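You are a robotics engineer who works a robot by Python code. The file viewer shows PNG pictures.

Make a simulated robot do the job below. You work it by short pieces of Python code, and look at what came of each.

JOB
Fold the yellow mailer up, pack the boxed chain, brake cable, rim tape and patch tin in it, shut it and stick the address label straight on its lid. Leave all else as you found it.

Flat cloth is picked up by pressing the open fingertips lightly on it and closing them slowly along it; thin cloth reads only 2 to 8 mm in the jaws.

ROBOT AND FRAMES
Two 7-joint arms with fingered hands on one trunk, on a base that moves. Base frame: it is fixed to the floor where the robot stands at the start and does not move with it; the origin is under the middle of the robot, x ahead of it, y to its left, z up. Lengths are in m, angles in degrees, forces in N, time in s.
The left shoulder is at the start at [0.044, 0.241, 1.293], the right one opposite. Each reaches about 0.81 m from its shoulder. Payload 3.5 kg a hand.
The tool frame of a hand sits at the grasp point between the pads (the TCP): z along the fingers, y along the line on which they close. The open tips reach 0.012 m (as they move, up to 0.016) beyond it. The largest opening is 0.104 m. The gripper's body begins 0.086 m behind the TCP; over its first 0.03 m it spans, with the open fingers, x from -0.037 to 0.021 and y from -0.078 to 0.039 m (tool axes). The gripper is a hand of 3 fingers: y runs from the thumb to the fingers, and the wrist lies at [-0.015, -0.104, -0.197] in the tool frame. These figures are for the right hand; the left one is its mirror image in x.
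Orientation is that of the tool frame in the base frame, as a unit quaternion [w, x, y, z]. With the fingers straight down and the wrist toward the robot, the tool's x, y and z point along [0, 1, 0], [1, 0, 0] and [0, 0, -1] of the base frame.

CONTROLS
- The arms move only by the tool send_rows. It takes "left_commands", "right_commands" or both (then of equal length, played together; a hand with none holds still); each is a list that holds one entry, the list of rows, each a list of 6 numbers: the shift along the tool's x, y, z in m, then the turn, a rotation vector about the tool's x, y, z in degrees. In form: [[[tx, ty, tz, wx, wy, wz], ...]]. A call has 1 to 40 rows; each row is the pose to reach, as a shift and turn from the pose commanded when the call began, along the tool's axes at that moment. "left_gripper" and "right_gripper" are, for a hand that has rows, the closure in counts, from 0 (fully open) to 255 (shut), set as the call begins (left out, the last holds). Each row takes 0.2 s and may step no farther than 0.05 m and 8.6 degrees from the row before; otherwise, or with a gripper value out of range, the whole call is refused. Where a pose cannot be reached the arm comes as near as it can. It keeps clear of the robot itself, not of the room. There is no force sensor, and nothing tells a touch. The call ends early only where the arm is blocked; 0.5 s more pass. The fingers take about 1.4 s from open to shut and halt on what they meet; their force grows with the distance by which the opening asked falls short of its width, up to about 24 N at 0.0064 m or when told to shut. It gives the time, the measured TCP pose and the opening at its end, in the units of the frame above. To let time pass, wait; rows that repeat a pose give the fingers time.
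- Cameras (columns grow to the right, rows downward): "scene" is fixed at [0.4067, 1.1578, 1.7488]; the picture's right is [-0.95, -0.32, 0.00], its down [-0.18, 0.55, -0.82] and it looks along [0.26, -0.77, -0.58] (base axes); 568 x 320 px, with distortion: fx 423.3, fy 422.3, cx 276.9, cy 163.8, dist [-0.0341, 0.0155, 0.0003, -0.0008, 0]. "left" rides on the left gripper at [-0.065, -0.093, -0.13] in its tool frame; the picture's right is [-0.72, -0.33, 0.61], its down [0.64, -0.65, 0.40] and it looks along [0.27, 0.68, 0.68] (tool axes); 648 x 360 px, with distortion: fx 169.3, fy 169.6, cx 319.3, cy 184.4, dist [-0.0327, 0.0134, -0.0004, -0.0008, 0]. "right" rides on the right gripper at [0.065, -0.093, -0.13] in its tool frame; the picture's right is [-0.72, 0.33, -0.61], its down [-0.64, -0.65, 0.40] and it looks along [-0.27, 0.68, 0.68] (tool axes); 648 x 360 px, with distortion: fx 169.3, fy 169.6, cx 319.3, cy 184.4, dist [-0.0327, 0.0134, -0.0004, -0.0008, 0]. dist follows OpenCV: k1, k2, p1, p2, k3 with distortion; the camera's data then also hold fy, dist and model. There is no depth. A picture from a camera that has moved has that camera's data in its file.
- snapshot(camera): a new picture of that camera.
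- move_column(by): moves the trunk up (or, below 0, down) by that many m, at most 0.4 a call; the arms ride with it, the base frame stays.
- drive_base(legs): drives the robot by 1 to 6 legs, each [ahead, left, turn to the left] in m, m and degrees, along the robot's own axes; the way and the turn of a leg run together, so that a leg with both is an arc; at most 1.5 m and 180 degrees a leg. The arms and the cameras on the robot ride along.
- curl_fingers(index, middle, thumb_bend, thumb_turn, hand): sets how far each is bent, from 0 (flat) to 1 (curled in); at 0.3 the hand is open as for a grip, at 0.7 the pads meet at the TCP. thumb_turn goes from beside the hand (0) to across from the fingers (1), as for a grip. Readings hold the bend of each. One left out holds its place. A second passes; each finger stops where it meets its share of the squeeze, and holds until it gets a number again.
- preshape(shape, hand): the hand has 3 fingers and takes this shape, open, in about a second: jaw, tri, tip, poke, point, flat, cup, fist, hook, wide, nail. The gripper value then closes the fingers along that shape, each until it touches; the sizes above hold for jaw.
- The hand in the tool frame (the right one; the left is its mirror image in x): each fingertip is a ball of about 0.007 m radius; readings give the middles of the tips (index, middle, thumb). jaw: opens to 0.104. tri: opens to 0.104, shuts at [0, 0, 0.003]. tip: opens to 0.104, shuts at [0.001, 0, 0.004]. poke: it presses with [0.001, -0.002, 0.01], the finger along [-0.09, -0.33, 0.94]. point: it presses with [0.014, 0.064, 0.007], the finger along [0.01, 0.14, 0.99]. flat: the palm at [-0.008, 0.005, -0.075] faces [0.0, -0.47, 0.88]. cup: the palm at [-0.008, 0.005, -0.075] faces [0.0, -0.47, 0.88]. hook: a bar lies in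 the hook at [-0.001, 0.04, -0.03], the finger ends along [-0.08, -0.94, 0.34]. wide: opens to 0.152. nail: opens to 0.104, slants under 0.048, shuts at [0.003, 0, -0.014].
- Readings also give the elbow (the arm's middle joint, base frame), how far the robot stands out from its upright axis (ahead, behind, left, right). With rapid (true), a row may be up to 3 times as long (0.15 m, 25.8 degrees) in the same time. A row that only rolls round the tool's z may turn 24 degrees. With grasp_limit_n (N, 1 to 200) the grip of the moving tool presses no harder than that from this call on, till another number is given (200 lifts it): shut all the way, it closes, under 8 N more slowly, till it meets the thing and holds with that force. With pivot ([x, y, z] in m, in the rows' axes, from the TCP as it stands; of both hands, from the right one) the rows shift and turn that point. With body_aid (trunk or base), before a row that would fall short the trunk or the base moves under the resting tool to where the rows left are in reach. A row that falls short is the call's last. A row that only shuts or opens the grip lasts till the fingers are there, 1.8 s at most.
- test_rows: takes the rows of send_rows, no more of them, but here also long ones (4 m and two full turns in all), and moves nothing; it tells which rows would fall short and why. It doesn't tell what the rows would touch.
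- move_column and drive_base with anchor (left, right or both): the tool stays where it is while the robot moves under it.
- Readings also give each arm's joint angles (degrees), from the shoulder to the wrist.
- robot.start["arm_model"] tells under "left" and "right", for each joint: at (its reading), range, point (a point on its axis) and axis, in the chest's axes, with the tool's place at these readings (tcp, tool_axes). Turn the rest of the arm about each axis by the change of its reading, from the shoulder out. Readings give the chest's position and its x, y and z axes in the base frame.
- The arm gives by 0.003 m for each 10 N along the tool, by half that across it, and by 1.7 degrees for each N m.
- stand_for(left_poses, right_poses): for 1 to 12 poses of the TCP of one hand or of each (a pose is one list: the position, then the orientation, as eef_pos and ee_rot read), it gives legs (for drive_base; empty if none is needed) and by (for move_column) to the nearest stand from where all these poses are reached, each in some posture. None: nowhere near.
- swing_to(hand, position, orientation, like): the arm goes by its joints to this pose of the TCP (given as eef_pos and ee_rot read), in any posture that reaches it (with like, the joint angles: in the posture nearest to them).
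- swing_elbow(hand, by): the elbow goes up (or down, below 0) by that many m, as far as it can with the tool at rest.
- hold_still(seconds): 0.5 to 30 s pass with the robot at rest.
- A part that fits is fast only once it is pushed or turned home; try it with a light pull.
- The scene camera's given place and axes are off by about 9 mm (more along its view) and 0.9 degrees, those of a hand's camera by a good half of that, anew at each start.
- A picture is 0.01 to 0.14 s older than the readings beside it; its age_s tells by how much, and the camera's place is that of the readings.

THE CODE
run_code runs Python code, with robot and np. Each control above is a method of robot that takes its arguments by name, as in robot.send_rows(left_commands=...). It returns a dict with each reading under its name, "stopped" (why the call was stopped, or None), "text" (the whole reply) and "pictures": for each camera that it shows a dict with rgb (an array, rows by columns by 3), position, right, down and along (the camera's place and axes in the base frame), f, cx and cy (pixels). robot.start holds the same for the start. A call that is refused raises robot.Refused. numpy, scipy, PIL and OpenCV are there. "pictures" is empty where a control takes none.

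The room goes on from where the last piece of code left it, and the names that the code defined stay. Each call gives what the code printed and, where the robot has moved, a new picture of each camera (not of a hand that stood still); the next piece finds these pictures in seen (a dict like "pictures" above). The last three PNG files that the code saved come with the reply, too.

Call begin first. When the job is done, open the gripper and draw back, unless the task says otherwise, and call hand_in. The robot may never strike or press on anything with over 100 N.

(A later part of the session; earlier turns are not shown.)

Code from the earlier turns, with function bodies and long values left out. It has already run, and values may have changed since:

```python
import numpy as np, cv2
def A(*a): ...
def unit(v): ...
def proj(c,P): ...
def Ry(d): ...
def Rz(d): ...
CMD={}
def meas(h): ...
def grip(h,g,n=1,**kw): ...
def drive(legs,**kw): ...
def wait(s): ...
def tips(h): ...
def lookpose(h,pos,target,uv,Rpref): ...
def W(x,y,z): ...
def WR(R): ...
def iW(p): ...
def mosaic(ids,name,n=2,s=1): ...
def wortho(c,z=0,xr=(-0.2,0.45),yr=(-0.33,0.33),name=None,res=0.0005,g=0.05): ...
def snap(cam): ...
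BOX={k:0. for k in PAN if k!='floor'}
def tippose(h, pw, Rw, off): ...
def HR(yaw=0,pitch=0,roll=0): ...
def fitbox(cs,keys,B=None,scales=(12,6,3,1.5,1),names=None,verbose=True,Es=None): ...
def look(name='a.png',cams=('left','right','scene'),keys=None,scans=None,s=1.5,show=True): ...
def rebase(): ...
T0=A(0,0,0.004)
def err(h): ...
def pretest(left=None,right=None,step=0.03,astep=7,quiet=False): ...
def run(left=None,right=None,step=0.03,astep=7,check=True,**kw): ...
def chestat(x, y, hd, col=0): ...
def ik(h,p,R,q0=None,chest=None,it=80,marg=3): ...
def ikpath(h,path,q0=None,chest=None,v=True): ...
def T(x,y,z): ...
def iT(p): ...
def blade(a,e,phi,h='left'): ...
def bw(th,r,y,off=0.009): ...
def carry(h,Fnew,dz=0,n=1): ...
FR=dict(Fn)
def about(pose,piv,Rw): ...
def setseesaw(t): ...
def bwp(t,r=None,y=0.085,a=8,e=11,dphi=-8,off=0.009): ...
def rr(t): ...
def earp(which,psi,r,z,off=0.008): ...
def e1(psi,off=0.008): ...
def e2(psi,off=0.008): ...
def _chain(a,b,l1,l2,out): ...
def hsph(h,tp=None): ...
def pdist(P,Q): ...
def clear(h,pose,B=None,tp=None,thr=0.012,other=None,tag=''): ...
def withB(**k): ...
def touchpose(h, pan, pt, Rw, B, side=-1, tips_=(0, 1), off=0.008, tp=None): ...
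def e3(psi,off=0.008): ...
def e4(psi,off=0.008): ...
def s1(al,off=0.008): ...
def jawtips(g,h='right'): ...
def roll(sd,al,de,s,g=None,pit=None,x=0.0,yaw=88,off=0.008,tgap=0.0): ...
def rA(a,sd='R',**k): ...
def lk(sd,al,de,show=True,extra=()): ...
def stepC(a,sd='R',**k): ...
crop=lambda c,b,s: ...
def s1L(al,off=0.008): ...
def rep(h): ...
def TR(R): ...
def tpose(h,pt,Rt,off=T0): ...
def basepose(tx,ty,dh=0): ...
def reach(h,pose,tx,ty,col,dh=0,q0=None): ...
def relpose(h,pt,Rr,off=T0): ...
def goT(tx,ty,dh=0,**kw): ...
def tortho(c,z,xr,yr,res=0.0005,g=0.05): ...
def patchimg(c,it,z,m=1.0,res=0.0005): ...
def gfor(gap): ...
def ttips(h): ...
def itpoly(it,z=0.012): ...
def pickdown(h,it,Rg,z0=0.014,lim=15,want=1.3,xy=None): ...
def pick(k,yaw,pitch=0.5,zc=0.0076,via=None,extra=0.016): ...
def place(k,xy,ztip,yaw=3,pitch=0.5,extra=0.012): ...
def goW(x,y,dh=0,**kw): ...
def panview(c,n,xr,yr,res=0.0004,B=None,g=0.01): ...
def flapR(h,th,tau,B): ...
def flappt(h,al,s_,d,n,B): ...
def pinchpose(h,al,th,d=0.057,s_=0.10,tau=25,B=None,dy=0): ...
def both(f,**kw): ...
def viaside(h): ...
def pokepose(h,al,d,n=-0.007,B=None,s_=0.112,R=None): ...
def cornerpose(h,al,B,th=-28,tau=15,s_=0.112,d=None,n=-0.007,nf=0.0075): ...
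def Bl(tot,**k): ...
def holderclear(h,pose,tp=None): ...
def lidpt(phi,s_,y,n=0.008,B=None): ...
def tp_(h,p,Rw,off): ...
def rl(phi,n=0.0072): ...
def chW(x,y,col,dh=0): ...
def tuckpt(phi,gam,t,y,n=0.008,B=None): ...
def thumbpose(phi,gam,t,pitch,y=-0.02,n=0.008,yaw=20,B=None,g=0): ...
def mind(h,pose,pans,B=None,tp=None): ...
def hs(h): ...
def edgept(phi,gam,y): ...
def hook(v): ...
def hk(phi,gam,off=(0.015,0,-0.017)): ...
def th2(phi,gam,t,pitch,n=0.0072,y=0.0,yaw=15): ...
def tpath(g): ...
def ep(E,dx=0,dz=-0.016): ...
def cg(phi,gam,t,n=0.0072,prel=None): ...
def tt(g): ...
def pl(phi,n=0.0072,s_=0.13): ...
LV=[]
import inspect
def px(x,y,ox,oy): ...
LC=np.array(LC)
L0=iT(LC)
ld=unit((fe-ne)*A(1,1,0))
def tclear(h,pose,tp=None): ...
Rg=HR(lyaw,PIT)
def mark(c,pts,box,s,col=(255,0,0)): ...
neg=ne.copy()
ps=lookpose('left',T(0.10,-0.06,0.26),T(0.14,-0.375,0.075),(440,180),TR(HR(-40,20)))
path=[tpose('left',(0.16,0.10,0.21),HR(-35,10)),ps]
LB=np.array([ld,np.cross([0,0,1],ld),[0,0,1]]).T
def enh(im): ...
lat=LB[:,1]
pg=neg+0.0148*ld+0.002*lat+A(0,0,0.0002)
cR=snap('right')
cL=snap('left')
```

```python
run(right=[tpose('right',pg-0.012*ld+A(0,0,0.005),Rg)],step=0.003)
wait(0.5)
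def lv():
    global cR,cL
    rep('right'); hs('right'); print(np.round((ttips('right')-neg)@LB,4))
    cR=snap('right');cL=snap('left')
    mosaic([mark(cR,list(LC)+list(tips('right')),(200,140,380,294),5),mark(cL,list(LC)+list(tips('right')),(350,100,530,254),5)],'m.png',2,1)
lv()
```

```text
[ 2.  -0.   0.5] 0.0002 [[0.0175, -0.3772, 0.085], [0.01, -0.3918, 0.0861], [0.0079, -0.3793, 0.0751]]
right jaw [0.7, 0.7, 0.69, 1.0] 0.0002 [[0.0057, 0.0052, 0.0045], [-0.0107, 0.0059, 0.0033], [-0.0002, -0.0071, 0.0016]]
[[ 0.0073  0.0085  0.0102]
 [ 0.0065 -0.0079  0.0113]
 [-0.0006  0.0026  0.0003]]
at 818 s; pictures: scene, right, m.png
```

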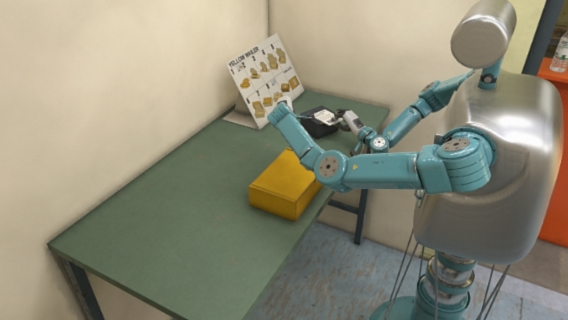

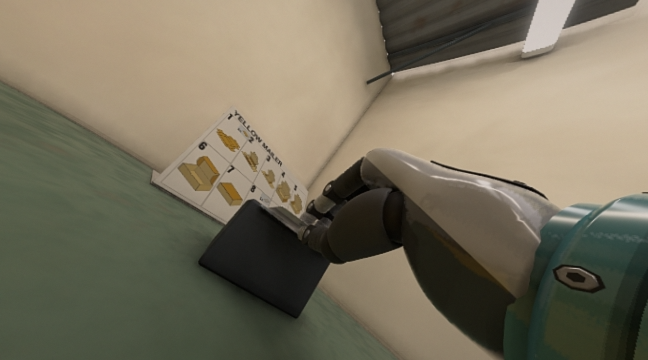

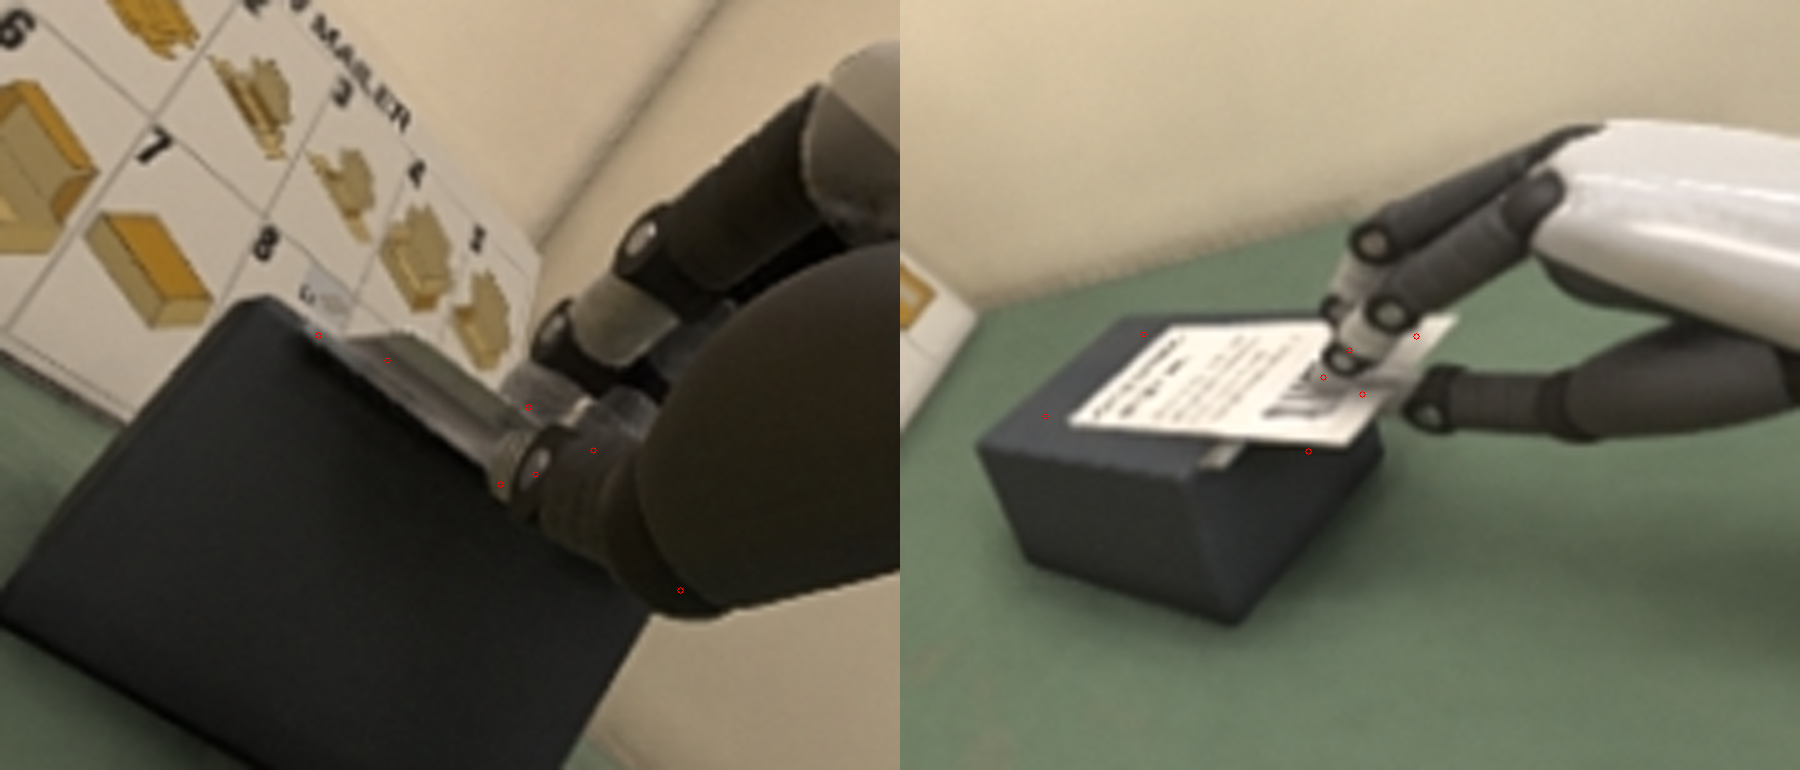

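```python
run(right=[tpose('right',pg-0.02*ld+A(0,0,0.03),Rg)],step=0.005)
run(right=[tpose('right',pg-0.02*ld+A(0,0,0.07),Rg)],step=0.01)
wait(0.7)
lv()
```

```text
[0.6 0.4 0.8] 0.0002 [[0.0075, -0.3724, 0.1481], [0.002, -0.3877, 0.152], [0.0002, -0.3757, 0.1413]]
right jaw [0.71, 0.7, 0.71, 1.0] 0.0002 [[0.0061, 0.0025, 0.0039], [-0.0101, 0.0066, 0.0035], [0.0001, -0.0059, 0.0021]]
[[-0.0038  0.0087  0.0733]
 [-0.0025 -0.0075  0.0772]
 [-0.0091  0.0028  0.0665]]
at 822 s; pictures: scene, right, m.png
```

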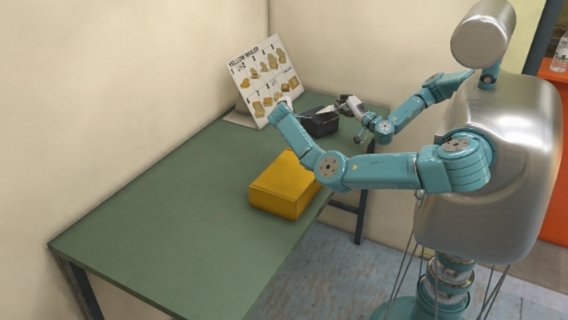

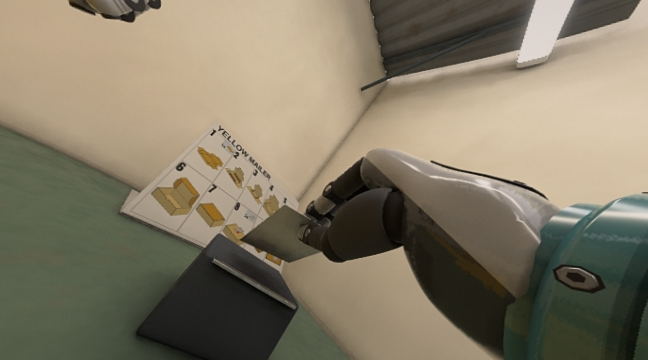

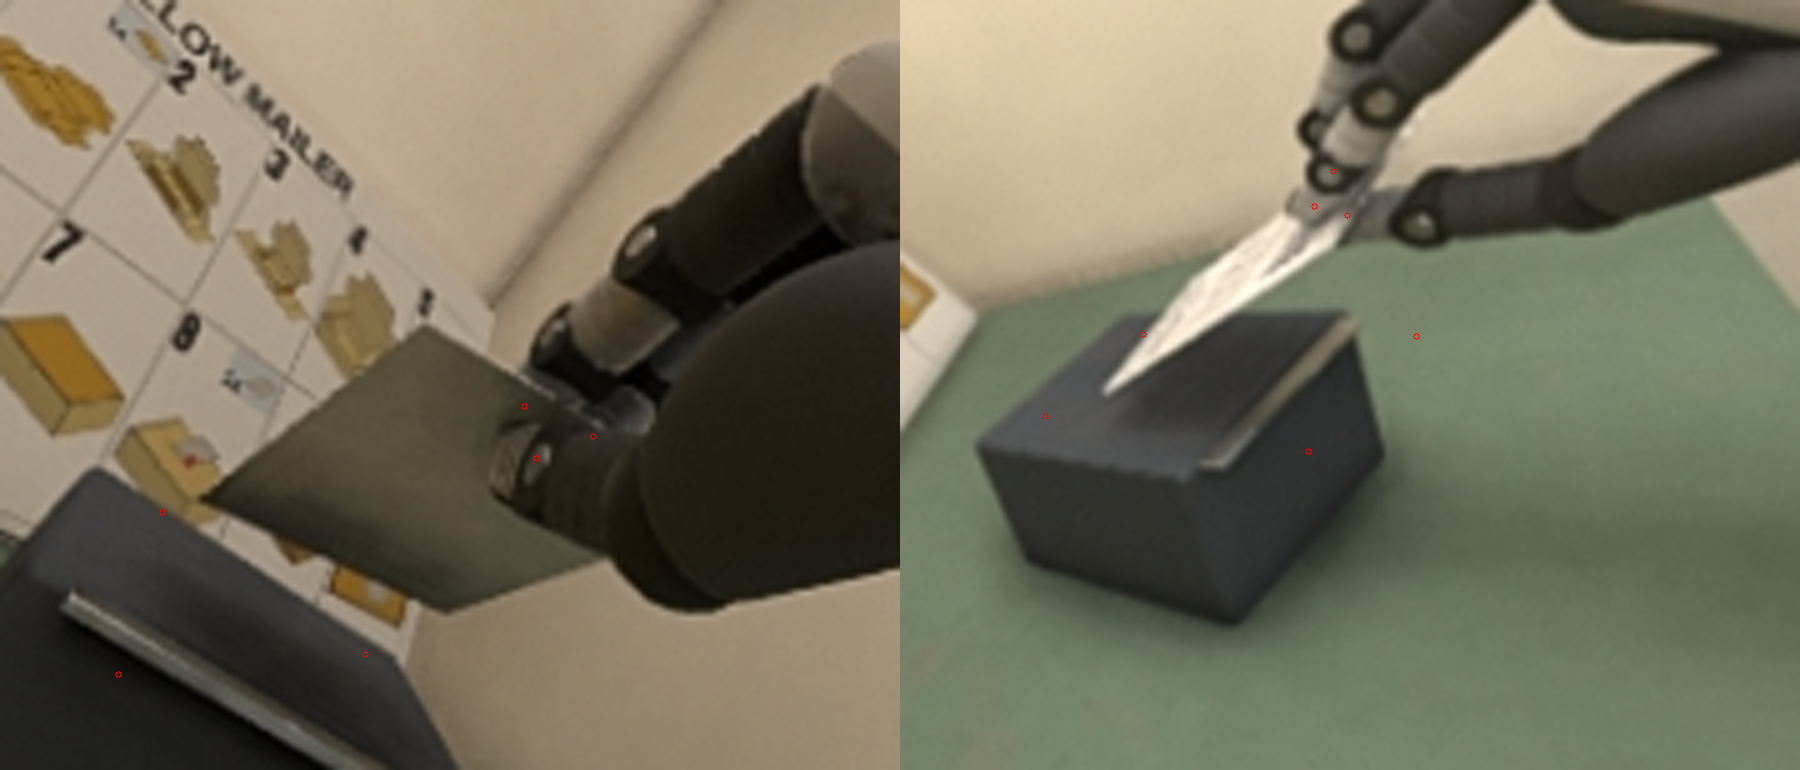

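```python
cR0=cR
run(right=[tpose('right',pg-0.02*ld+A(0,0,0.105),Rg)],step=0.008)
wait(0.7)
hs('right')
cR=snap('right');cL=snap('left')
mosaic([crop(cR0,(220,190,340,280),7),crop(cR,(220,190,340,280),7),crop(cL,(370,70,490,160),7)],'m.png',2,1)
```

```text
right jaw [0.71, 0.7, 0.7, 1.0] 0.0002 [[0.0068, 0.0045, 0.0037], [-0.0101, 0.0061, 0.0029], [0.0, -0.0057, 0.0029]]
at 824 s; pictures: scene, right, m.png
```

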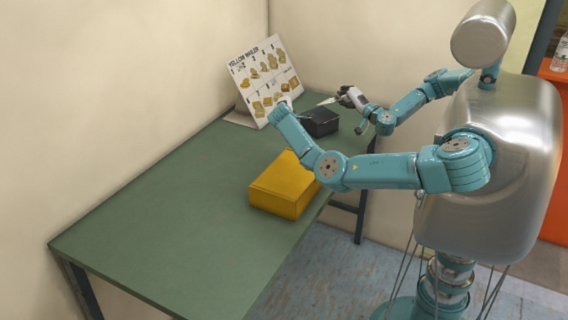

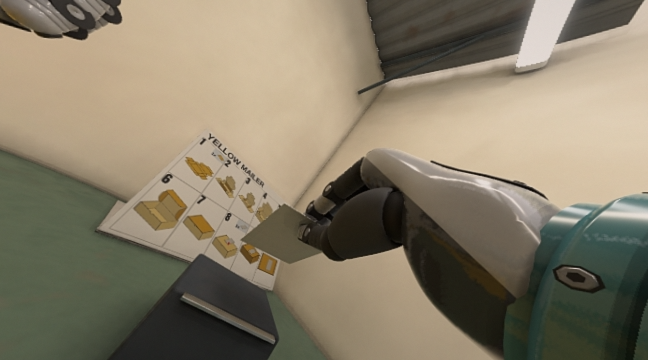

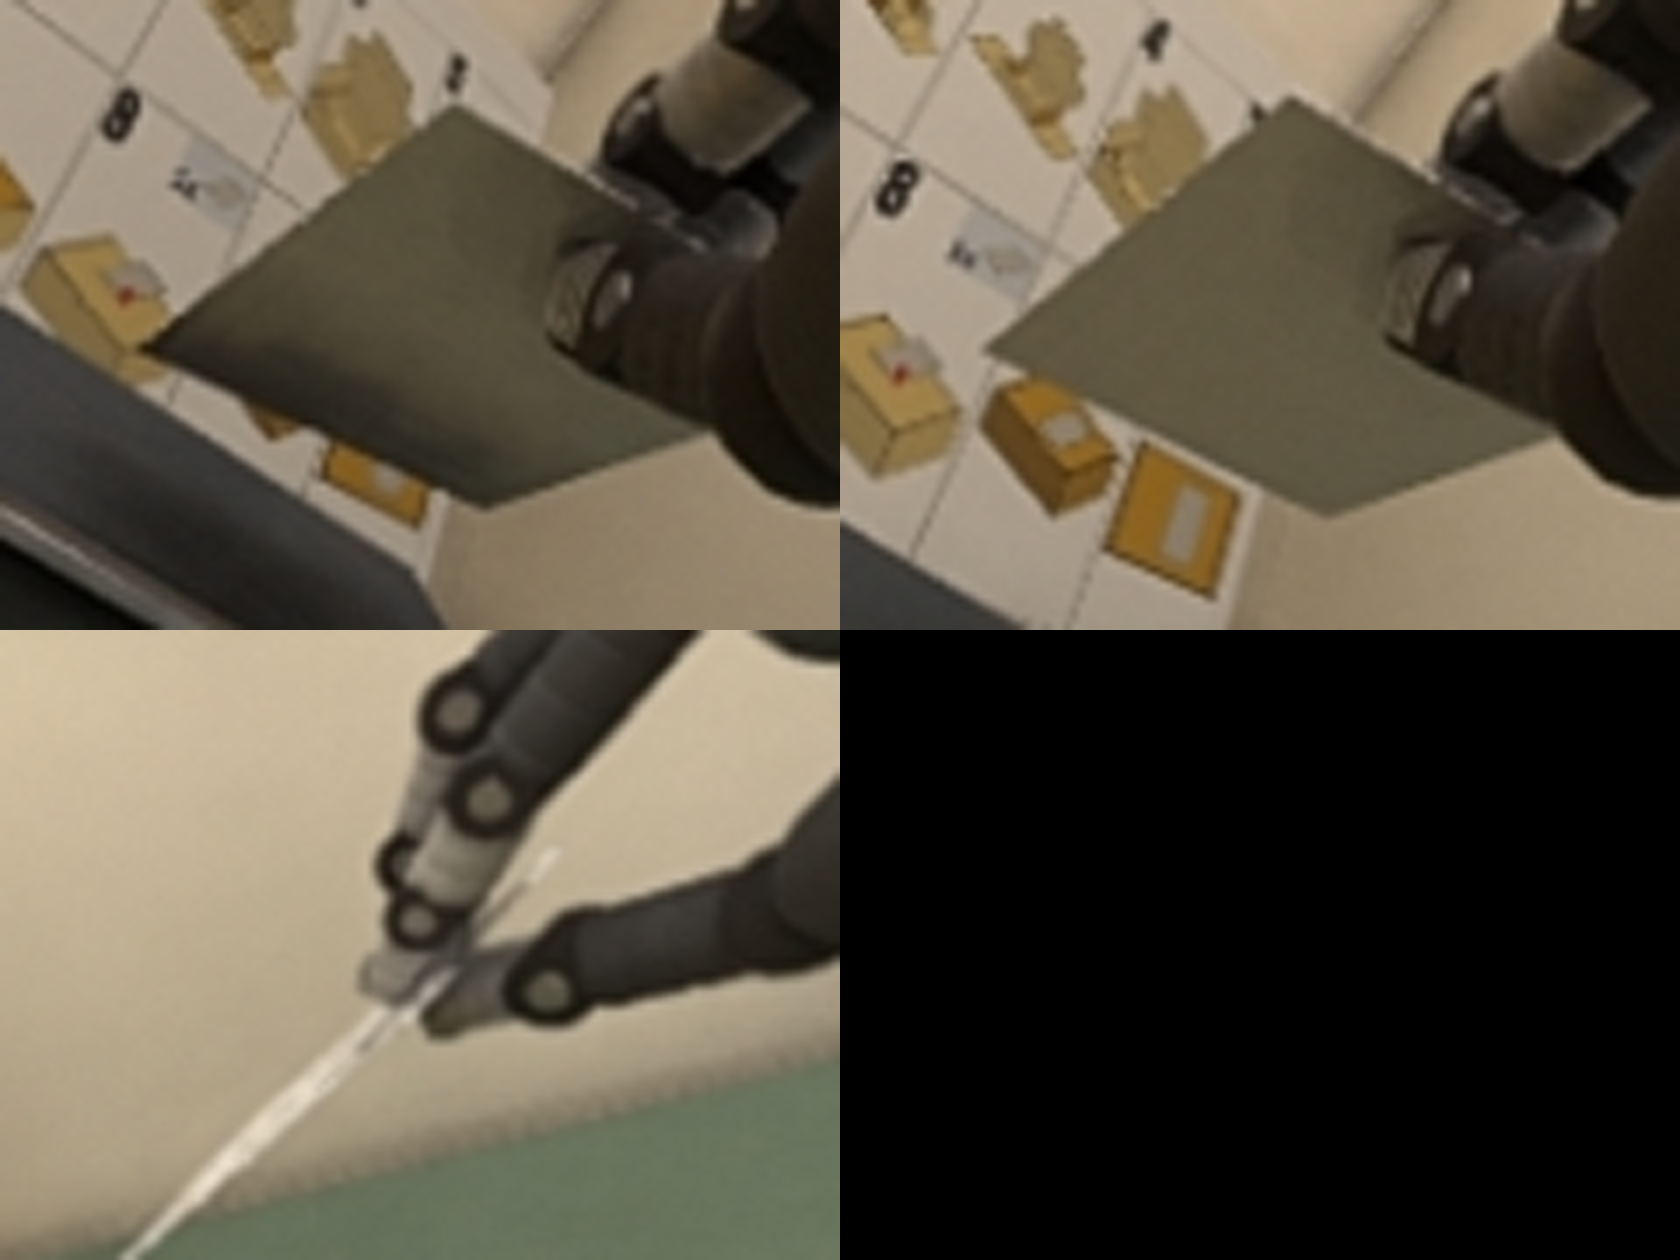

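```python
from scipy.optimize import least_squares
from scipy.spatial.transform import Rotation as Rot
LLn,LWd=0.114,0.076
# label frame: origin near-edge middle, x along (to the far/text end), y left, z up (print side)
LCN=np.array([[0,LWd/2,0],[0,-LWd/2,0],[LLn,-LWd/2,0],[LLn,LWd/2,0]])
def lcorn(X,pose):
    R=Rot.from_rotvec(X[3:]).as_matrix(); return pose[0]+(X[:3]+LCN@R.T)@pose[1].T
def cpx(x,y,ox,oy,box,s): return np.array([(x-ox+0.5)/s-0.5+box[0],(y-oy+0.5)/s-0.5+box[1]])
def P2(c,p): return np.array([np.ravel(proj(c,q)) for q in np.atleast_2d(p)])
def dline(c,a,b,uv):
    t=np.linspace(0,1,21)[:,None]; U=P2(c,a+(b-a)*t); i=np.argmin(np.linalg.norm(U-uv,axis=1)); i=min(max(i,1),19)
    d=unit(np.r_[U[i+1]-U[i-1],0])[:2]; return (uv-U[i])@np.array([-d[1],d[0]])
mp=meas('right'); print(mp)
b=(220,190)
obs=[(0,cpx(1292,95,840,0,b,7)),(3,cpx(985,350,840,0,b,7)),(2,cpx(1330,518,840,0,b,7))]
eobs=[((1,2),cpx(1550,434,840,0,b,7)),((0,1),cpx(1440,177,840,0,b,7))]
def res(X):
    C=lcorn(X,mp);r=[]
    for i,u in obs: r+=list(P2(cR,C[i])[0]-u)
    for (i,j),u in eobs: r.append(dline(cR,C[i],C[j],u))
    r+=list(0.7*(P2(cL,C[1])[0]-cpx(557,845,0,630,(370,70),7)))
    R=Rot.from_rotvec(X[3:]).as_matrix(); r.append(((A(0,0,0.003)-X[:3])@R[:,2])/0.001)
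    return r
X0=np.r_[0,0,-0.012,Rot.from_matrix(np.array([[0,0,1],[1,0,0],[0,1,0]]).T).as_rotvec()]
s=least_squares(res,X0);XL=s.x;print(np.round(s.fun,2));print(np.round(XL[:3],4));RL=Rot.from_rotvec(XL[3:]).as_matrix();print(np.round(RL,3))
print(np.round(iT(lcorn(XL,mp)),4))
def ldraw(c,C,box,s):
    im=crop(c,box,s).copy()
    for i in range(4):
        t=np.linspace(0,1,12)[:,None];U=(P2(c,C[i]+(C[(i+1)%4]-C[i])*t)-box[:2]+0.5)*s-0.5
        for u in U: cv2.circle(im,(int(round(u[0])),int(round(u[1]))),1,(255,0,0),-1)
    return im
C=lcorn(XL,mp)
mosaic([ldraw(cR,C,(220,190,340,290),7),ldraw(cL,C,(360,80,480,180),7)],'m.png',2,1)
```

```text
(array([ 0.6468, -0.2795,  1.0311]), array([[ 0.5782,  0.3488,  0.7376],
       [ 0.8159, -0.2482, -0.5222],
       [ 0.0009,  0.9037, -0.4281]]))
[ 0.2  -0.5  -0.02  0.21  0.01 -0.27  0.15 -0.58 -0.02 -0.16 -0.02]
[-0.0007  0.0012 -0.0097]
[[-0.028  0.992  0.122]
 [-0.083 -0.124  0.989]
 [ 0.996  0.018  0.086]]
[[ 0.1306 -0.3266  0.1813]
 [ 0.1017 -0.3963  0.1903]
 [ 0.1899 -0.4404  0.1332]
 [ 0.2189 -0.3707  0.1241]]
at 824 s; pictures: m.png
```

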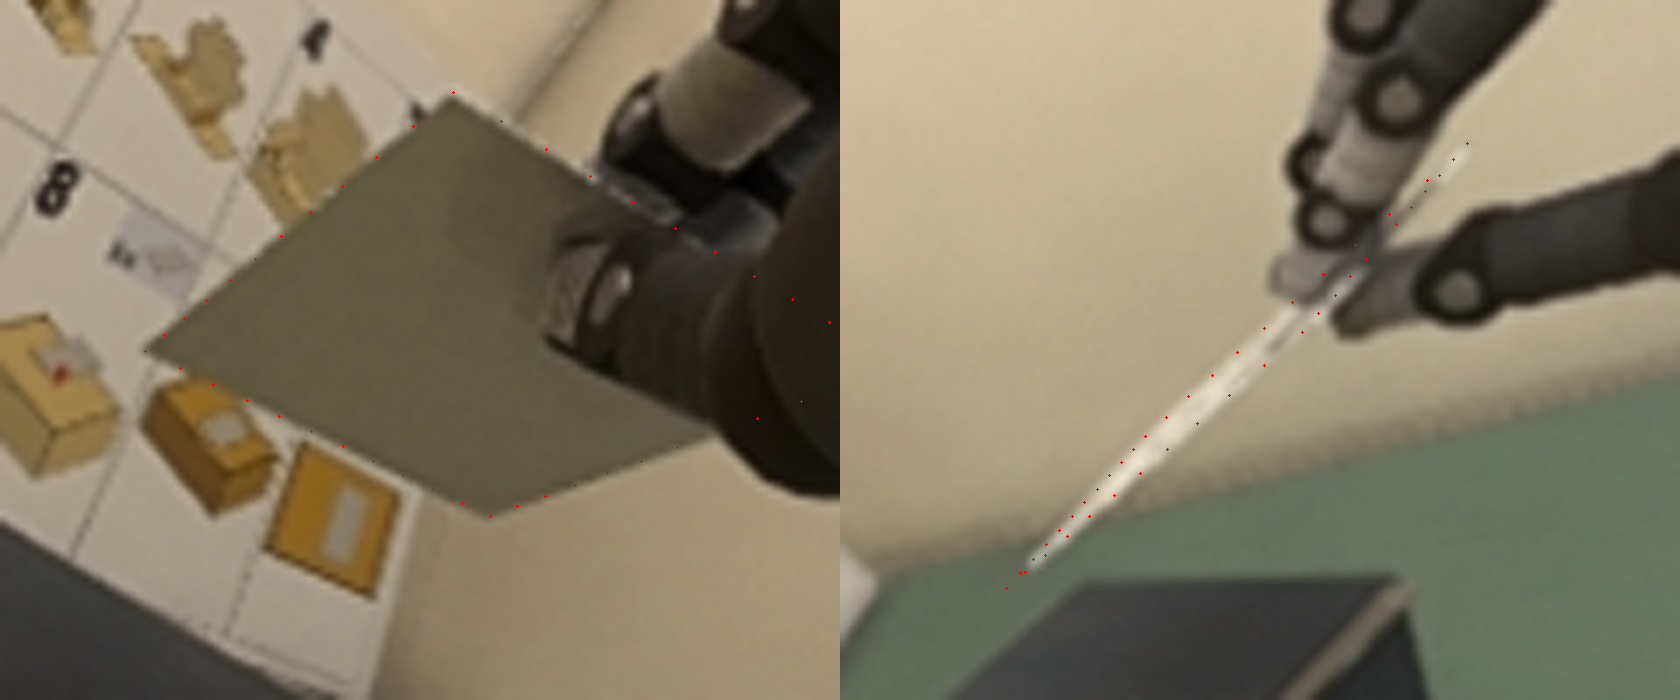

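```python
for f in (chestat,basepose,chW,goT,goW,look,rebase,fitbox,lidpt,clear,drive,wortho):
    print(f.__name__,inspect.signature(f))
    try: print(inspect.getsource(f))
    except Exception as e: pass
print(BOX); print(np.round(lidpt(90,0,0,0,BOX),4),np.round(lidpt(90,0.1,0,0,BOX),4),np.round(lidpt(90,0.2,0,0,BOX),4))
print(basepose()); print(chW())
import glob; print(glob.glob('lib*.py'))
import subprocess
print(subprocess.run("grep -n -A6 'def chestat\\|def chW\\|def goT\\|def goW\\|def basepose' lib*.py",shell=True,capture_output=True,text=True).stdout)
```

```text
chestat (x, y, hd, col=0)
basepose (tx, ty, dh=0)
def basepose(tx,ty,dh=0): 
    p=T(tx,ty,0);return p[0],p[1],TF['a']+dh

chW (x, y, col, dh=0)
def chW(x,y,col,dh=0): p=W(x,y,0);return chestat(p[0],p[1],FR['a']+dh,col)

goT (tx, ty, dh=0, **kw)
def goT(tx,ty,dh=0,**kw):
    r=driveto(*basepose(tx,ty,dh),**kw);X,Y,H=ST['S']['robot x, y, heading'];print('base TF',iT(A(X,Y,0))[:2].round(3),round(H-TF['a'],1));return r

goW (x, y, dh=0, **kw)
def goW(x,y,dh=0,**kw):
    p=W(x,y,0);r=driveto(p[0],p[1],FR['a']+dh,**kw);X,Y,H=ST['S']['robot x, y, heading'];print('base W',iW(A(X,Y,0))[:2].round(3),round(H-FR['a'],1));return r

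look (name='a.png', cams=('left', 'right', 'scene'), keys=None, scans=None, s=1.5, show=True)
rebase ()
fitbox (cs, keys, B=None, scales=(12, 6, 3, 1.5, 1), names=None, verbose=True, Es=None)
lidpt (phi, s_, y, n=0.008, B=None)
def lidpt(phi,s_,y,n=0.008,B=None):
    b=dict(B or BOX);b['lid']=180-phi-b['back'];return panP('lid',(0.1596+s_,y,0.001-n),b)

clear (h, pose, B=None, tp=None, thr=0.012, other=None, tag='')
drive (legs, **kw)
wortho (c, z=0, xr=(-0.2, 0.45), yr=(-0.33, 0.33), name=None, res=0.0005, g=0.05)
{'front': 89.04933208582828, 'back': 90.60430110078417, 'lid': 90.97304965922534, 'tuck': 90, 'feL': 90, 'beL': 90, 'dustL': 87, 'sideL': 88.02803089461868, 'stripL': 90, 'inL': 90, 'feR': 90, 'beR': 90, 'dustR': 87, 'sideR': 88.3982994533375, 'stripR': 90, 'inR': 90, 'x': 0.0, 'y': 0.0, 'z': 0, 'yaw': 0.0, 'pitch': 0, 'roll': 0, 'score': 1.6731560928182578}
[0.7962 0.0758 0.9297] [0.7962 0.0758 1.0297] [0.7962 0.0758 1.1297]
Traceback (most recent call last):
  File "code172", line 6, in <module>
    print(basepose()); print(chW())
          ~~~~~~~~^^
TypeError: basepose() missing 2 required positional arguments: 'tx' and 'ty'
at 824 s; pictures: none, as the robot has not moved
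```

```python
ZL=0.079  # lid top
def labpose(alpha,xfar=0.057,y=-0.02,zfar=ZL,yaw=0,X=None):
    # TCP pose so that the label's far-edge middle is at W(xfar,y,zfar), sloping alpha down to it
    X=XL if X is None else X
    Rl=Rot.from_rotvec(X[3:]).as_matrix(); Rw=WR(Rz(yaw)@Ry(alpha)); R=Rw@Rl.T
    return W(xfar,y,zfar)-R@(X[:3]+Rl@A(LLn,0,0)),R
pr=[labpose(30,zfar=ZL+0.06),labpose(30)]
p3=(pr[1][0]-A(0,0,0.026),pr[1][1]); p4=(p3[0]+WR(np.eye(3))@A(-0.05,0,0),p3[1]); pr+=[p3,p4]
print([np.round(iW(p[0]),3) for p in pr], np.round(Rz(-FR['a'])@pr[1][1],2))
qR=np.array([63.,51,-101,117,-45,-103,109]); qL=np.array([70.,20,-55,70,80,-45,-15])
rng=np.array(robot.start['arm_model']['right']['range']);rngL=np.array(robot.start['arm_model']['left']['range'])
out=[]
for col in (-0.06,-0.16):
 for dh in (0,-15,-30):
  for bx in (-0.62,-0.56,-0.50):
   for by in (0.1,0.17,0.24,0.31):
    ch=chW(bx,by,col,dh)
    q=qR;em=0;mg=99
    for p in (pr[0],pr[2],pr[3]):
        q,e=ik('right',*p,q,ch)[:2];em=max(em,e);mg=min(mg,np.min(np.minimum(q-rng[:,0],rng[:,1]-q)))
    if em>0.001: continue
    bl=None
    for yw,pt in ((-60,0),(-60,20),(-90,0),(-90,20),(-40,20)):
        pl=tippose('left',A(0.05,-0.02,0.09),HR(yw,pt),T0)
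        ql,el=ik('left',*pl,qL,ch)[:2]; m=np.min(np.minimum(ql-rngL[:,0],rngL[:,1]-ql))
        if el<0.001 and (bl is None or m>bl[0]): bl=(round(m),yw,pt,np.round(ql))
    if bl: print(col,dh,bx,by,round(mg),np.round(q),bl)
```

```text
[array([-0.033, -0.019,  0.191]), array([-0.033, -0.019,  0.131]), array([-0.033, -0.019,  0.105]), array([-0.083, -0.019,  0.105])] [[ 0.04  0.42  0.91]
 [ 0.99 -0.12  0.02]
 [ 0.12  0.9  -0.42]]
-0.06 0 -0.62 0.1 22 [  59.   31. -104.  103.  -53.  -93.  119.] (14, -40, 20, array([ 73.,  -9., -66.,  36.,  52., -29.,   3.]))
-0.06 0 -0.56 0.1 14 [  56.   33. -108.  112.  -59. -101.  114.] (24, -40, 20, array([ 64.,   1., -66.,  66.,  31., -41.,  25.]))
-0.06 0 -0.56 0.17 19 [  56.   46. -109.  116.  -61.  -96.  121.] (10, -40, 20, array([ 68., -13., -68.,  48.,  29., -36.,  26.]))
-0.06 0 -0.5 0.1 6 [  52.   33. -113.  119.  -66. -109.  109.] (32, -60, 20, array([ 64.,   9., -68.,  76.,  56., -39.,  -1.]))
-0.06 0 -0.5 0.17 10 [  52.   47. -114.  123.  -69. -103.  117.] (19, -60, 20, array([ 66.,  -4., -71.,  62.,  54., -36.,   0.]))
-0.06 0 -0.5 0.24 10 [  52.   60. -115.  124.  -71.  -97.  127.] (3, -60, 20, array([ 72., -20., -76.,  39.,  64., -29.,  -6.]))
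-0.06 -15 -0.62 0.1 33 [  61.   15. -105.   90.  -53.  -81.  121.] (41, -40, 20, array([ 63.,  18., -60.,  70.,  33., -41.,  27.]))
-0.06 -15 -0.62 0.17 39 [  62.   26. -105.   94.  -55.  -76.  126.] (28, -40, 20, array([ 68.,   5., -63.,  55.,  30., -38.,  28.]))
-0.06 -15 -0.62 0.24 35 [  63.   35. -104.   95.  -59.  -70.  133.] (7, -40, 20, array([ 76., -16., -63.,  19.,  39., -26.,  17.]))
-0.06 -15 -0.56 0.1 26 [  59.   19. -108.  102.  -56.  -89.  116.] (49, -60, 20, array([ 62.,  26., -62.,  79.,  59., -38.,  -1.]))
-0.06 -15 -0.56 0.17 32 [  60.   31. -108.  106.  -59.  -83.  122.] (37, -60, 20, array([ 66.,  14., -64.,  67.,  55., -36.,   1.]))
-0.06 -15 -0.56 0.24 32 [  61.   42. -108.  107.  -62.  -77.  129.] (22, -60, 20, array([ 70.,  -1., -66.,  49.,  57., -32.,  -2.]))
-0.06 -15 -0.5 0.1 19 [  55.   22. -113.  111.  -62.  -96.  111.] (48, -60, 20, array([ 57.,  30., -62.,  96.,  44., -42.,  15.]))
-0.06 -15 -0.5 0.17 21 [  57.   35. -113.  116.  -64.  -90.  118.] (41, -60, 20, array([ 60.,  18., -65.,  85.,  40., -42.,  18.]))
-0.06 -15 -0.5 0.24 20 [  58.   47. -112.  116.  -67.  -83.  126.] (28, -60, 20, array([ 64.,   5., -67.,  70.,  38., -40.,  18.]))
-0.06 -15 -0.5 0.31 23 [  60.   57. -111.  114.  -71.  -76.  137.] (12, -60, 20, array([ 69., -11., -68.,  47.,  42., -33.,  13.]))
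-0.06 -30 -0.62 0.1 13 [  62.   -2. -107.   75.  -54.  -69.  126.] (62, -60, 20, array([ 57.,  45., -54.,  82.,  66., -34.,  -4.]))
-0.06 -30 -0.62 0.17 23 [  64.    8. -105.   79.  -57.  -64.  130.] (56, -60, 20, array([ 62.,  33., -57.,  72.,  60., -35.,   0.]))
-0.06 -30 -0.62 0.24 27 [  65.   16. -104.   79.  -62.  -59.  137.] (43, -60, 20, array([ 67.,  20., -60.,  57.,  58., -33.,  -1.]))
-0.06 -30 -0.62 0.31 17 [  66.   23. -102.   76.  -68.  -53.  147.] (24, -40, 20, array([ 71.,   1., -60.,  39.,  21., -37.,  39.]))
-0.06 -30 -0.56 0.1 22 [  60.    5. -109.   90.  -56.  -77.  120.] (63, -90, 20, array([ 55.,  42., -47.,  75., 101., -52., -54.]))
-0.06 -30 -0.56 0.17 32 [  62.   15. -108.   94.  -58.  -72.  125.] (55, -60, 20, array([ 57.,  37., -58.,  89.,  44., -39.,  19.]))
-0.06 -30 -0.56 0.24 36 [  64.   25. -107.   94.  -62.  -65.  132.] (48, -60, 20, array([ 62.,  25., -60.,  77.,  41., -39.,  19.]))
-0.06 -30 -0.56 0.31 26 [  65.   32. -105.   91.  -68.  -59.  142.] (34, -60, 20, array([ 68.,  11., -63.,  58.,  42., -36.,  16.]))
-0.06 -30 -0.5 0.1 29 [  58.   10. -113.  102.  -59.  -84.  115.] (53, -90, 0, array([ 65.,  43., -61.,  90.,  81., -62., -23.]))
-0.06 -30 -0.5 0.17 34 [  60.   22. -112.  106.  -62.  -78.  120.] (59, -90, 20, array([ 56.,  37., -54.,  85.,  88., -44., -36.]))
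-0.06 -30 -0.5 0.24 33 [  62.   32. -111.  106.  -65.  -71.  128.] (49, -60, 20, array([ 56.,  26., -60.,  91.,  29., -47.,  31.]))
-0.06 -30 -0.5 0.31 31 [  64.   40. -109.  103.  -70.  -64.  138.] (37, -60, 20, array([ 62.,  14., -62.,  75.,  28., -44.,  30.]))
-0.16 0 -0.62 0.1 19 [ 69.  37. -99. 123. -47. -96. 104.] (21, -40, 20, array([ 82.,  -2., -66.,  58.,  46., -45.,  18.]))
-0.16 0 -0.62 0.17 17 [  69.   51. -100.  127.  -49.  -89.  111.] (5, -40, 20, array([ 86., -18., -65.,  35.,  47., -39.,  14.]))
-0.16 0 -0.56 0.1 9 [  66.   37. -104.  133.  -54. -105.   99.] (29, -60, 20, array([ 79.,   6., -64.,  69.,  67., -47.,  -6.]))
-0.16 0 -0.56 0.17 5 [  65.   53. -104.  137.  -56.  -97.  107.] (15, -60, 20, array([ 82.,  -8., -65.,  54.,  66., -43.,  -7.]))
-0.16 -15 -0.62 0.1 31 [ 71.  20. -98. 110. -44. -84. 105.] (47, -60, 20, array([ 77.,  24., -58.,  73.,  69., -47.,  -7.]))
-0.16 -15 -0.62 0.17 30 [ 72.  32. -98. 114. -46. -78. 110.] (35, -60, 20, array([ 81.,  12., -61.,  61.,  66., -45.,  -6.]))
-0.16 -15 -0.62 0.24 29 [ 73.  44. -98. 115. -48. -70. 117.] (20, -60, 20, array([ 86.,  -3., -61.,  39.,  68., -41., -13.]))
-0.16 -15 -0.56 0.1 22 [  68.   22. -102.  121.  -49.  -93.  100.] (52, -60, 20, array([ 73.,  30., -60.,  92.,  59., -50.,  10.]))
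-0.16 -15 -0.56 0.17 18 [  69.   36. -102.  126.  -50.  -85.  106.] (41, -60, 20, array([ 77.,  18., -63.,  81.,  54., -49.,  12.]))
-0.16 -15 -0.56 0.24 17 [  71.   50. -102.  127.  -52.  -76.  115.] (28, -60, 20, array([ 81.,   5., -65.,  66.,  52., -46.,  12.]))
-0.16 -15 -0.56 0.31 19 [  72.   61. -101.  125.  -56.  -66.  125.] (12, -60, 20, array([ 85., -11., -65.,  41.,  56., -40.,   4.]))
-0.16 -15 -0.5 0.1 11 [  65.   23. -107.  131.  -56. -101.   95.] (52, -90, 20, array([ 71.,  29., -54.,  86.,  92., -58., -34.]))
-0.16 -15 -0.5 0.17 6 [  66.   39. -107.  136.  -57.  -92.  102.] (44, -60, 20, array([ 73.,  21., -63.,  97.,  44., -55.,  25.]))
-0.16 -15 -0.5 0.24 5 [  68.   55. -106.  137.  -59.  -82.  112.] (31, -60, 20, array([ 77.,   8., -66.,  83.,  41., -53.,  26.]))
-0.16 -15 -0.5 0.31 7 [  69.   69. -105.  134.  -62.  -71.  125.] (17, -60, 20, array([ 80.,  -6., -67.,  64.,  41., -48.,  23.]))
-0.16 -30 -0.62 0.1 20 [ 71.   3. -99.  95. -44. -72. 108.] (50, -90, 20, array([ 72.,  41., -44.,  67., 102., -65., -51.]))
-0.16 -30 -0.62 0.17 31 [ 73.  14. -98. 100. -45. -66. 112.] (59, -60, 20, array([ 73.,  39., -56.,  85.,  59., -47.,  10.]))
-0.16 -30 -0.62 0.24 40 [ 74.  24. -96. 100. -48. -59. 118.] (50, -60, 20, array([ 78.,  27., -59.,  73.,  55., -46.,  11.]))
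-0.16 -30 -0.62 0.31 41 [ 75.  32. -94.  98. -52. -50. 126.] (36, -60, 20, array([ 83.,  13., -61.,  54.,  56., -43.,   7.]))
-0.16 -30 -0.56 0.1 27 [  69.    8. -102.  109.  -46.  -80.  103.] (56, -90, 20, array([ 65.,  49., -45.,  88.,  99., -58., -38.]))
-0.16 -30 -0.56 0.17 31 [  72.   20. -101.  113.  -47.  -74.  108.] (58, -90, 20, array([ 71.,  38., -49.,  80.,  93., -57., -35.]))
-0.16 -30 -0.56 0.24 30 [  73.   31. -100.  114.  -49.  -65.  115.] (53, -60, 20, array([ 74.,  30., -59.,  90.,  45., -53.,  25.]))
-0.16 -30 -0.56 0.31 32 [ 74.  41. -97. 112. -53. -55. 124.] (40, -60, 20, array([ 78.,  17., -62.,  74.,  43., -50.,  24.]))
-0.16 -30 -0.5 0.1 23 [  67.   12. -106.  121.  -51.  -88.   98.] (43, -90, 0, array([ 77.,  46., -57.,  99.,  85., -72., -14.]))
-0.16 -30 -0.5 0.17 19 [  69.   25. -105.  125.  -51.  -80.  104.] (47, -90, 20, array([ 67.,  42., -51.,  97.,  85., -52., -21.]))
-0.16 -30 -0.5 0.24 18 [  71.   38. -103.  126.  -53.  -71.  112.] (53, -90, 20, array([ 72.,  30., -55.,  86.,  81., -52., -19.]))
-0.16 -30 -0.5 0.31 21 [  73.   49. -101.  123.  -57.  -60.  122.] (41, -60, 20, array([ 75.,  18., -62.,  88.,  34., -58.,  35.]))
at 824 s; pictures: none, as the robot has not moved
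```

```python
rel_up=(CMD['right'][0]+A(0,0,0.03),CMD['right'][1])
run(right=[rel_up],step=0.01)
goW(-0.58,0.15,-15)
wait(0.5)
hs('right')
print(iT(CMD['right'][0]),iT(meas('right')[0]),iW(CMD['left'][0]),iW(meas('left')[0]))
cR=snap('right');cL=snap('left');cS=snap('scene')
C=lcorn(XL,meas('right'))
mosaic([ldraw(cR,C,(220,190,340,290),7)],'m.png',1,1)
```

```text
base [0.1751, 0.3497, -25.7]
base W [-0.581  0.152] -14.8
right jaw [0.71, 0.7, 0.7, 1.0] 0.0002 [[0.0068, 0.0045, 0.0037], [-0.0101, 0.0061, 0.0029], [0.0, -0.0057, 0.0029]]
[-0.0114 -0.2713  0.2115] [-0.0105 -0.2699  0.211 ] [ 0.009  -0.109   0.1775] [ 0.0087 -0.1079  0.1764]
at 828 s; pictures: scene, right, left, m.png
```

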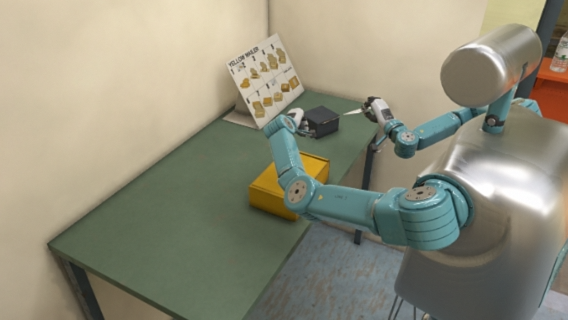

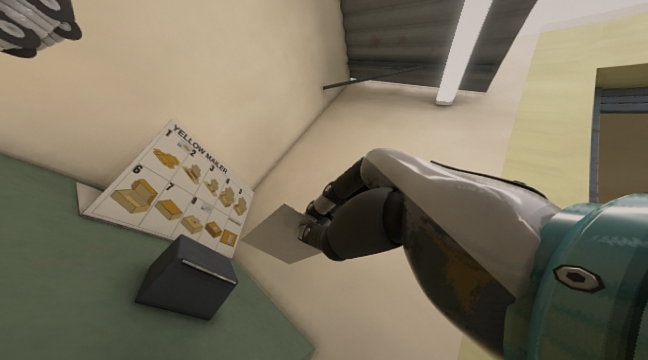

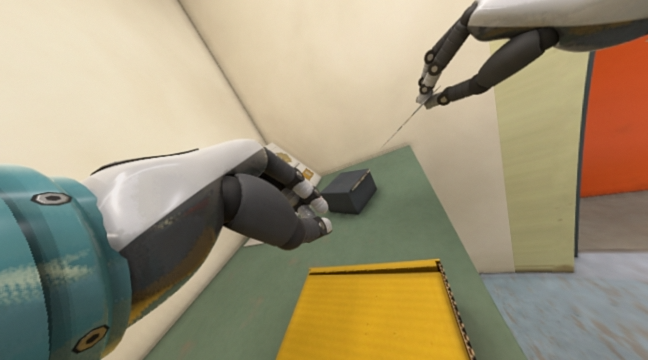

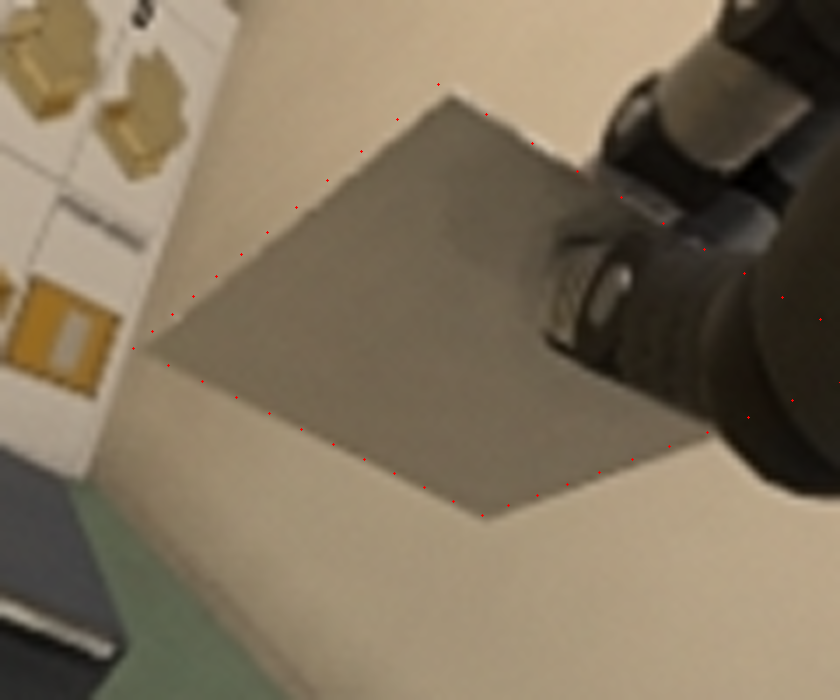

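```python
for cp in [(-0.03,0.04,0.27),(-0.02,0.08,0.27)]:
  for uv in [(440,230),(420,270),(460,200)]:
    for yw in (-40,-70):
        ps=lookpose('left',W(*cp),W(0.0,-0.02,0.08),uv,WR(HR(yw,10)))
        q,e=ik('left',*ps)[:2]
        print(cp,uv,yw,np.round(iW(ps[0]),2),np.round(q),round(e,3),np.round((Rz(-FR['a'])@ps[1])[:,2],2))
```

```text
(-0.03, 0.04, 0.27) (440, 230) -40 [0.09 0.01 0.15] [ 80.  11. -65.  56.  58. -56.  15.] 0.0 [ 0.02 -0.11 -0.99]
(-0.03, 0.04, 0.27) (440, 230) -70 [ 0.08 -0.03  0.16] [ 84.   1. -62.  37.  74. -54. -28.] 0.0 [ 0.13 -0.08 -0.99]
(-0.03, 0.04, 0.27) (420, 270) -40 [ 0.08 -0.02  0.15] [ 76.  11. -60.  54.  65. -48.  10.] 0.0 [-0.03 -0.31 -0.95]
(-0.03, 0.04, 0.27) (420, 270) -70 [ 0.06 -0.06  0.16] [ 83.  -3. -54.  27.  85. -55. -40.] 0.0 [-0.01 -0.23 -0.97]
(-0.03, 0.04, 0.27) (460, 200) -40 [0.09 0.03 0.15] [ 82.  11. -69.  57.  53. -61.  18.] 0.0 [ 0.08  0.04 -1.  ]
(-0.03, 0.04, 0.27) (460, 200) -70 [ 0.1  -0.01  0.17] [ 85.   3. -67.  43.  66. -54. -20.] 0.0 [ 0.24  0.03 -0.97]
(-0.02, 0.08, 0.27) (440, 230) -40 [0.09 0.02 0.15] [ 75.  16. -59.  58.  68. -50.   6.] 0.0 [-0.02 -0.29 -0.96]
(-0.02, 0.08, 0.27) (440, 230) -70 [ 0.08 -0.01  0.17] [ 79.   7. -54.  43.  82. -53. -35.] 0.0 [ 0.08 -0.25 -0.96]
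(-0.02, 0.08, 0.27) (420, 270) -40 [ 0.08 -0.    0.16] [ 71.  14. -53.  55.  77. -46.  -2.] 0.0 [-0.09 -0.47 -0.88]
(-0.02, 0.08, 0.27) (420, 270) -70 [ 0.06 -0.04  0.17] [ 79.   3. -48.  34.  93. -57. -46.] 0.0 [-0.07 -0.39 -0.92]
(-0.02, 0.08, 0.27) (460, 200) -40 [0.1  0.05 0.15] [ 78.  17. -63.  60.  61. -55.  11.] 0.0 [ 0.04 -0.14 -0.99]
(-0.02, 0.08, 0.27) (460, 200) -70 [0.1  0.   0.17] [ 80.  10. -60.  50.  73. -51. -25.] 0.0 [ 0.19 -0.15 -0.97]
at 828 s; pictures: none, as the robot has not moved
```

```python
VL1=lookpose('left',W(-0.02,0.08,0.29),W(0.0,-0.02,0.08),(460,200),WR(HR(-40,10)))
VL2=lookpose('left',W(-0.03,0.02,0.29),W(0.0,-0.02,0.08),(460,220),WR(HR(-40,10)))
run(left=[VL2],step=0.025); wait(0.5); c2=snap('left')
run(left=[VL1],step=0.025); wait(0.5); c1=snap('left')
mosaic([wortho(c,0.08,(-0.12,0.12),(-0.16,0.16),None,0.0004,0.04) for c in (c2,c1)],'m.png',2,1)
```

```text
at 832 s; pictures: scene, left, m.png
```

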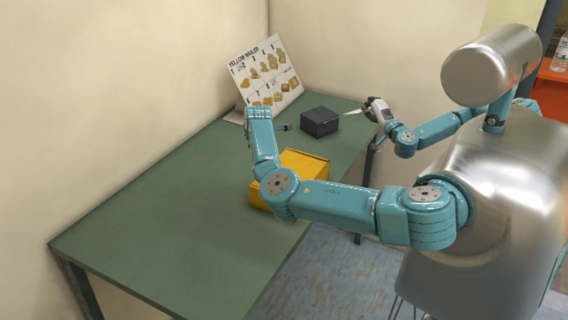

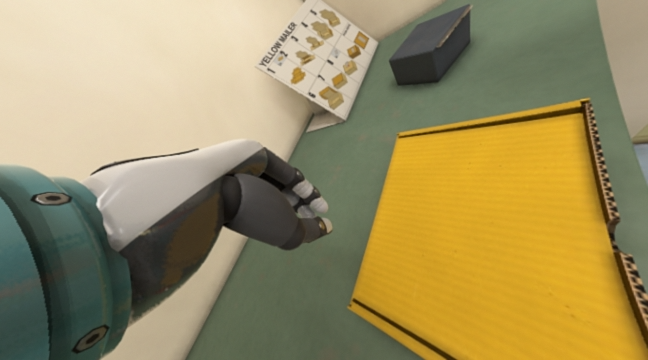

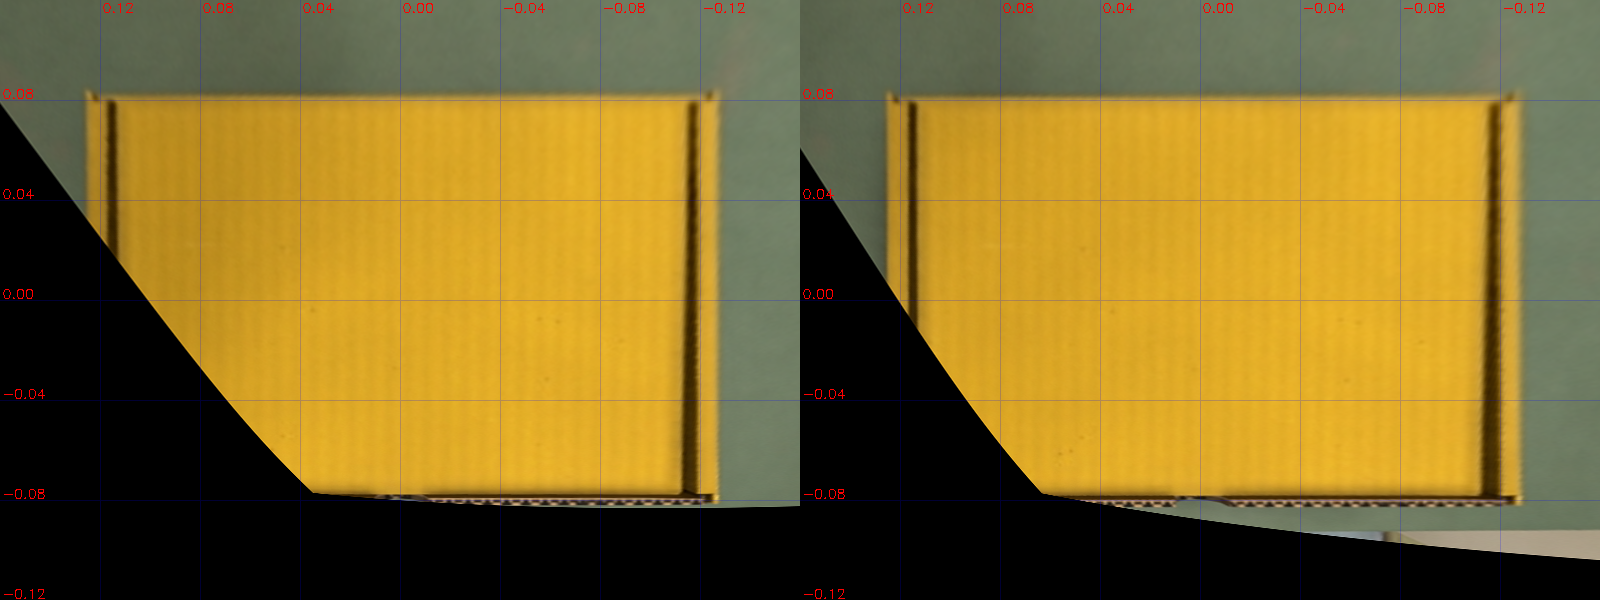

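```python
pA=labpose(30,0.059,-0.02,ZL+0.07); pB=labpose(30,0.059,-0.02,ZL+0.03)
print(ikpath('right',[pA,pB])); print(pretest(right=[pA,pB]))
print(clear('right',pB,BOX,jawtips(255),0.03,CMD['left']) if False else '')
run(right=[pA],step=0.02,astep=5); run(right=[pB],step=0.01); wait(0.7)
hs('right')
cR=snap('right');cL=snap('left'); mp=meas('right')
C=lcorn(XL,mp); print(np.round(iW(C),4))
mosaic([ldraw(cR,C,(200,170,380,310),5),ldraw(cL,C,(400,110,580,250),5)],'m.png',2,1)
```

```text
right [ 64.  27. -90. 108. -46. -72. 106.] err 0.000 elb [-0.38 -0.27  0.23] wr [-0.25 -0.02  0.19]
right [ 60.  26. -92. 102. -51. -71. 112.] err 0.000 elb [-0.39 -0.26  0.21] wr [-0.25 -0.02  0.15]
(array([ 60.3688,  25.8665, -92.2396, 101.931 , -51.4949, -71.4853, 111.7193]), 0.00016357383324115197)
True

right jaw [0.71, 0.7, 0.71, 1.0] 0.0002 [[0.0065, 0.0051, 0.004], [-0.0101, 0.0061, 0.0029], [-0.0003, -0.0059, 0.0018]]
[[-0.0388  0.0186  0.1643]
 [-0.039  -0.0574  0.1643]
 [ 0.0597 -0.0576  0.1072]
 [ 0.0599  0.0184  0.1073]]
at 837 s; pictures: scene, right, m.png
```

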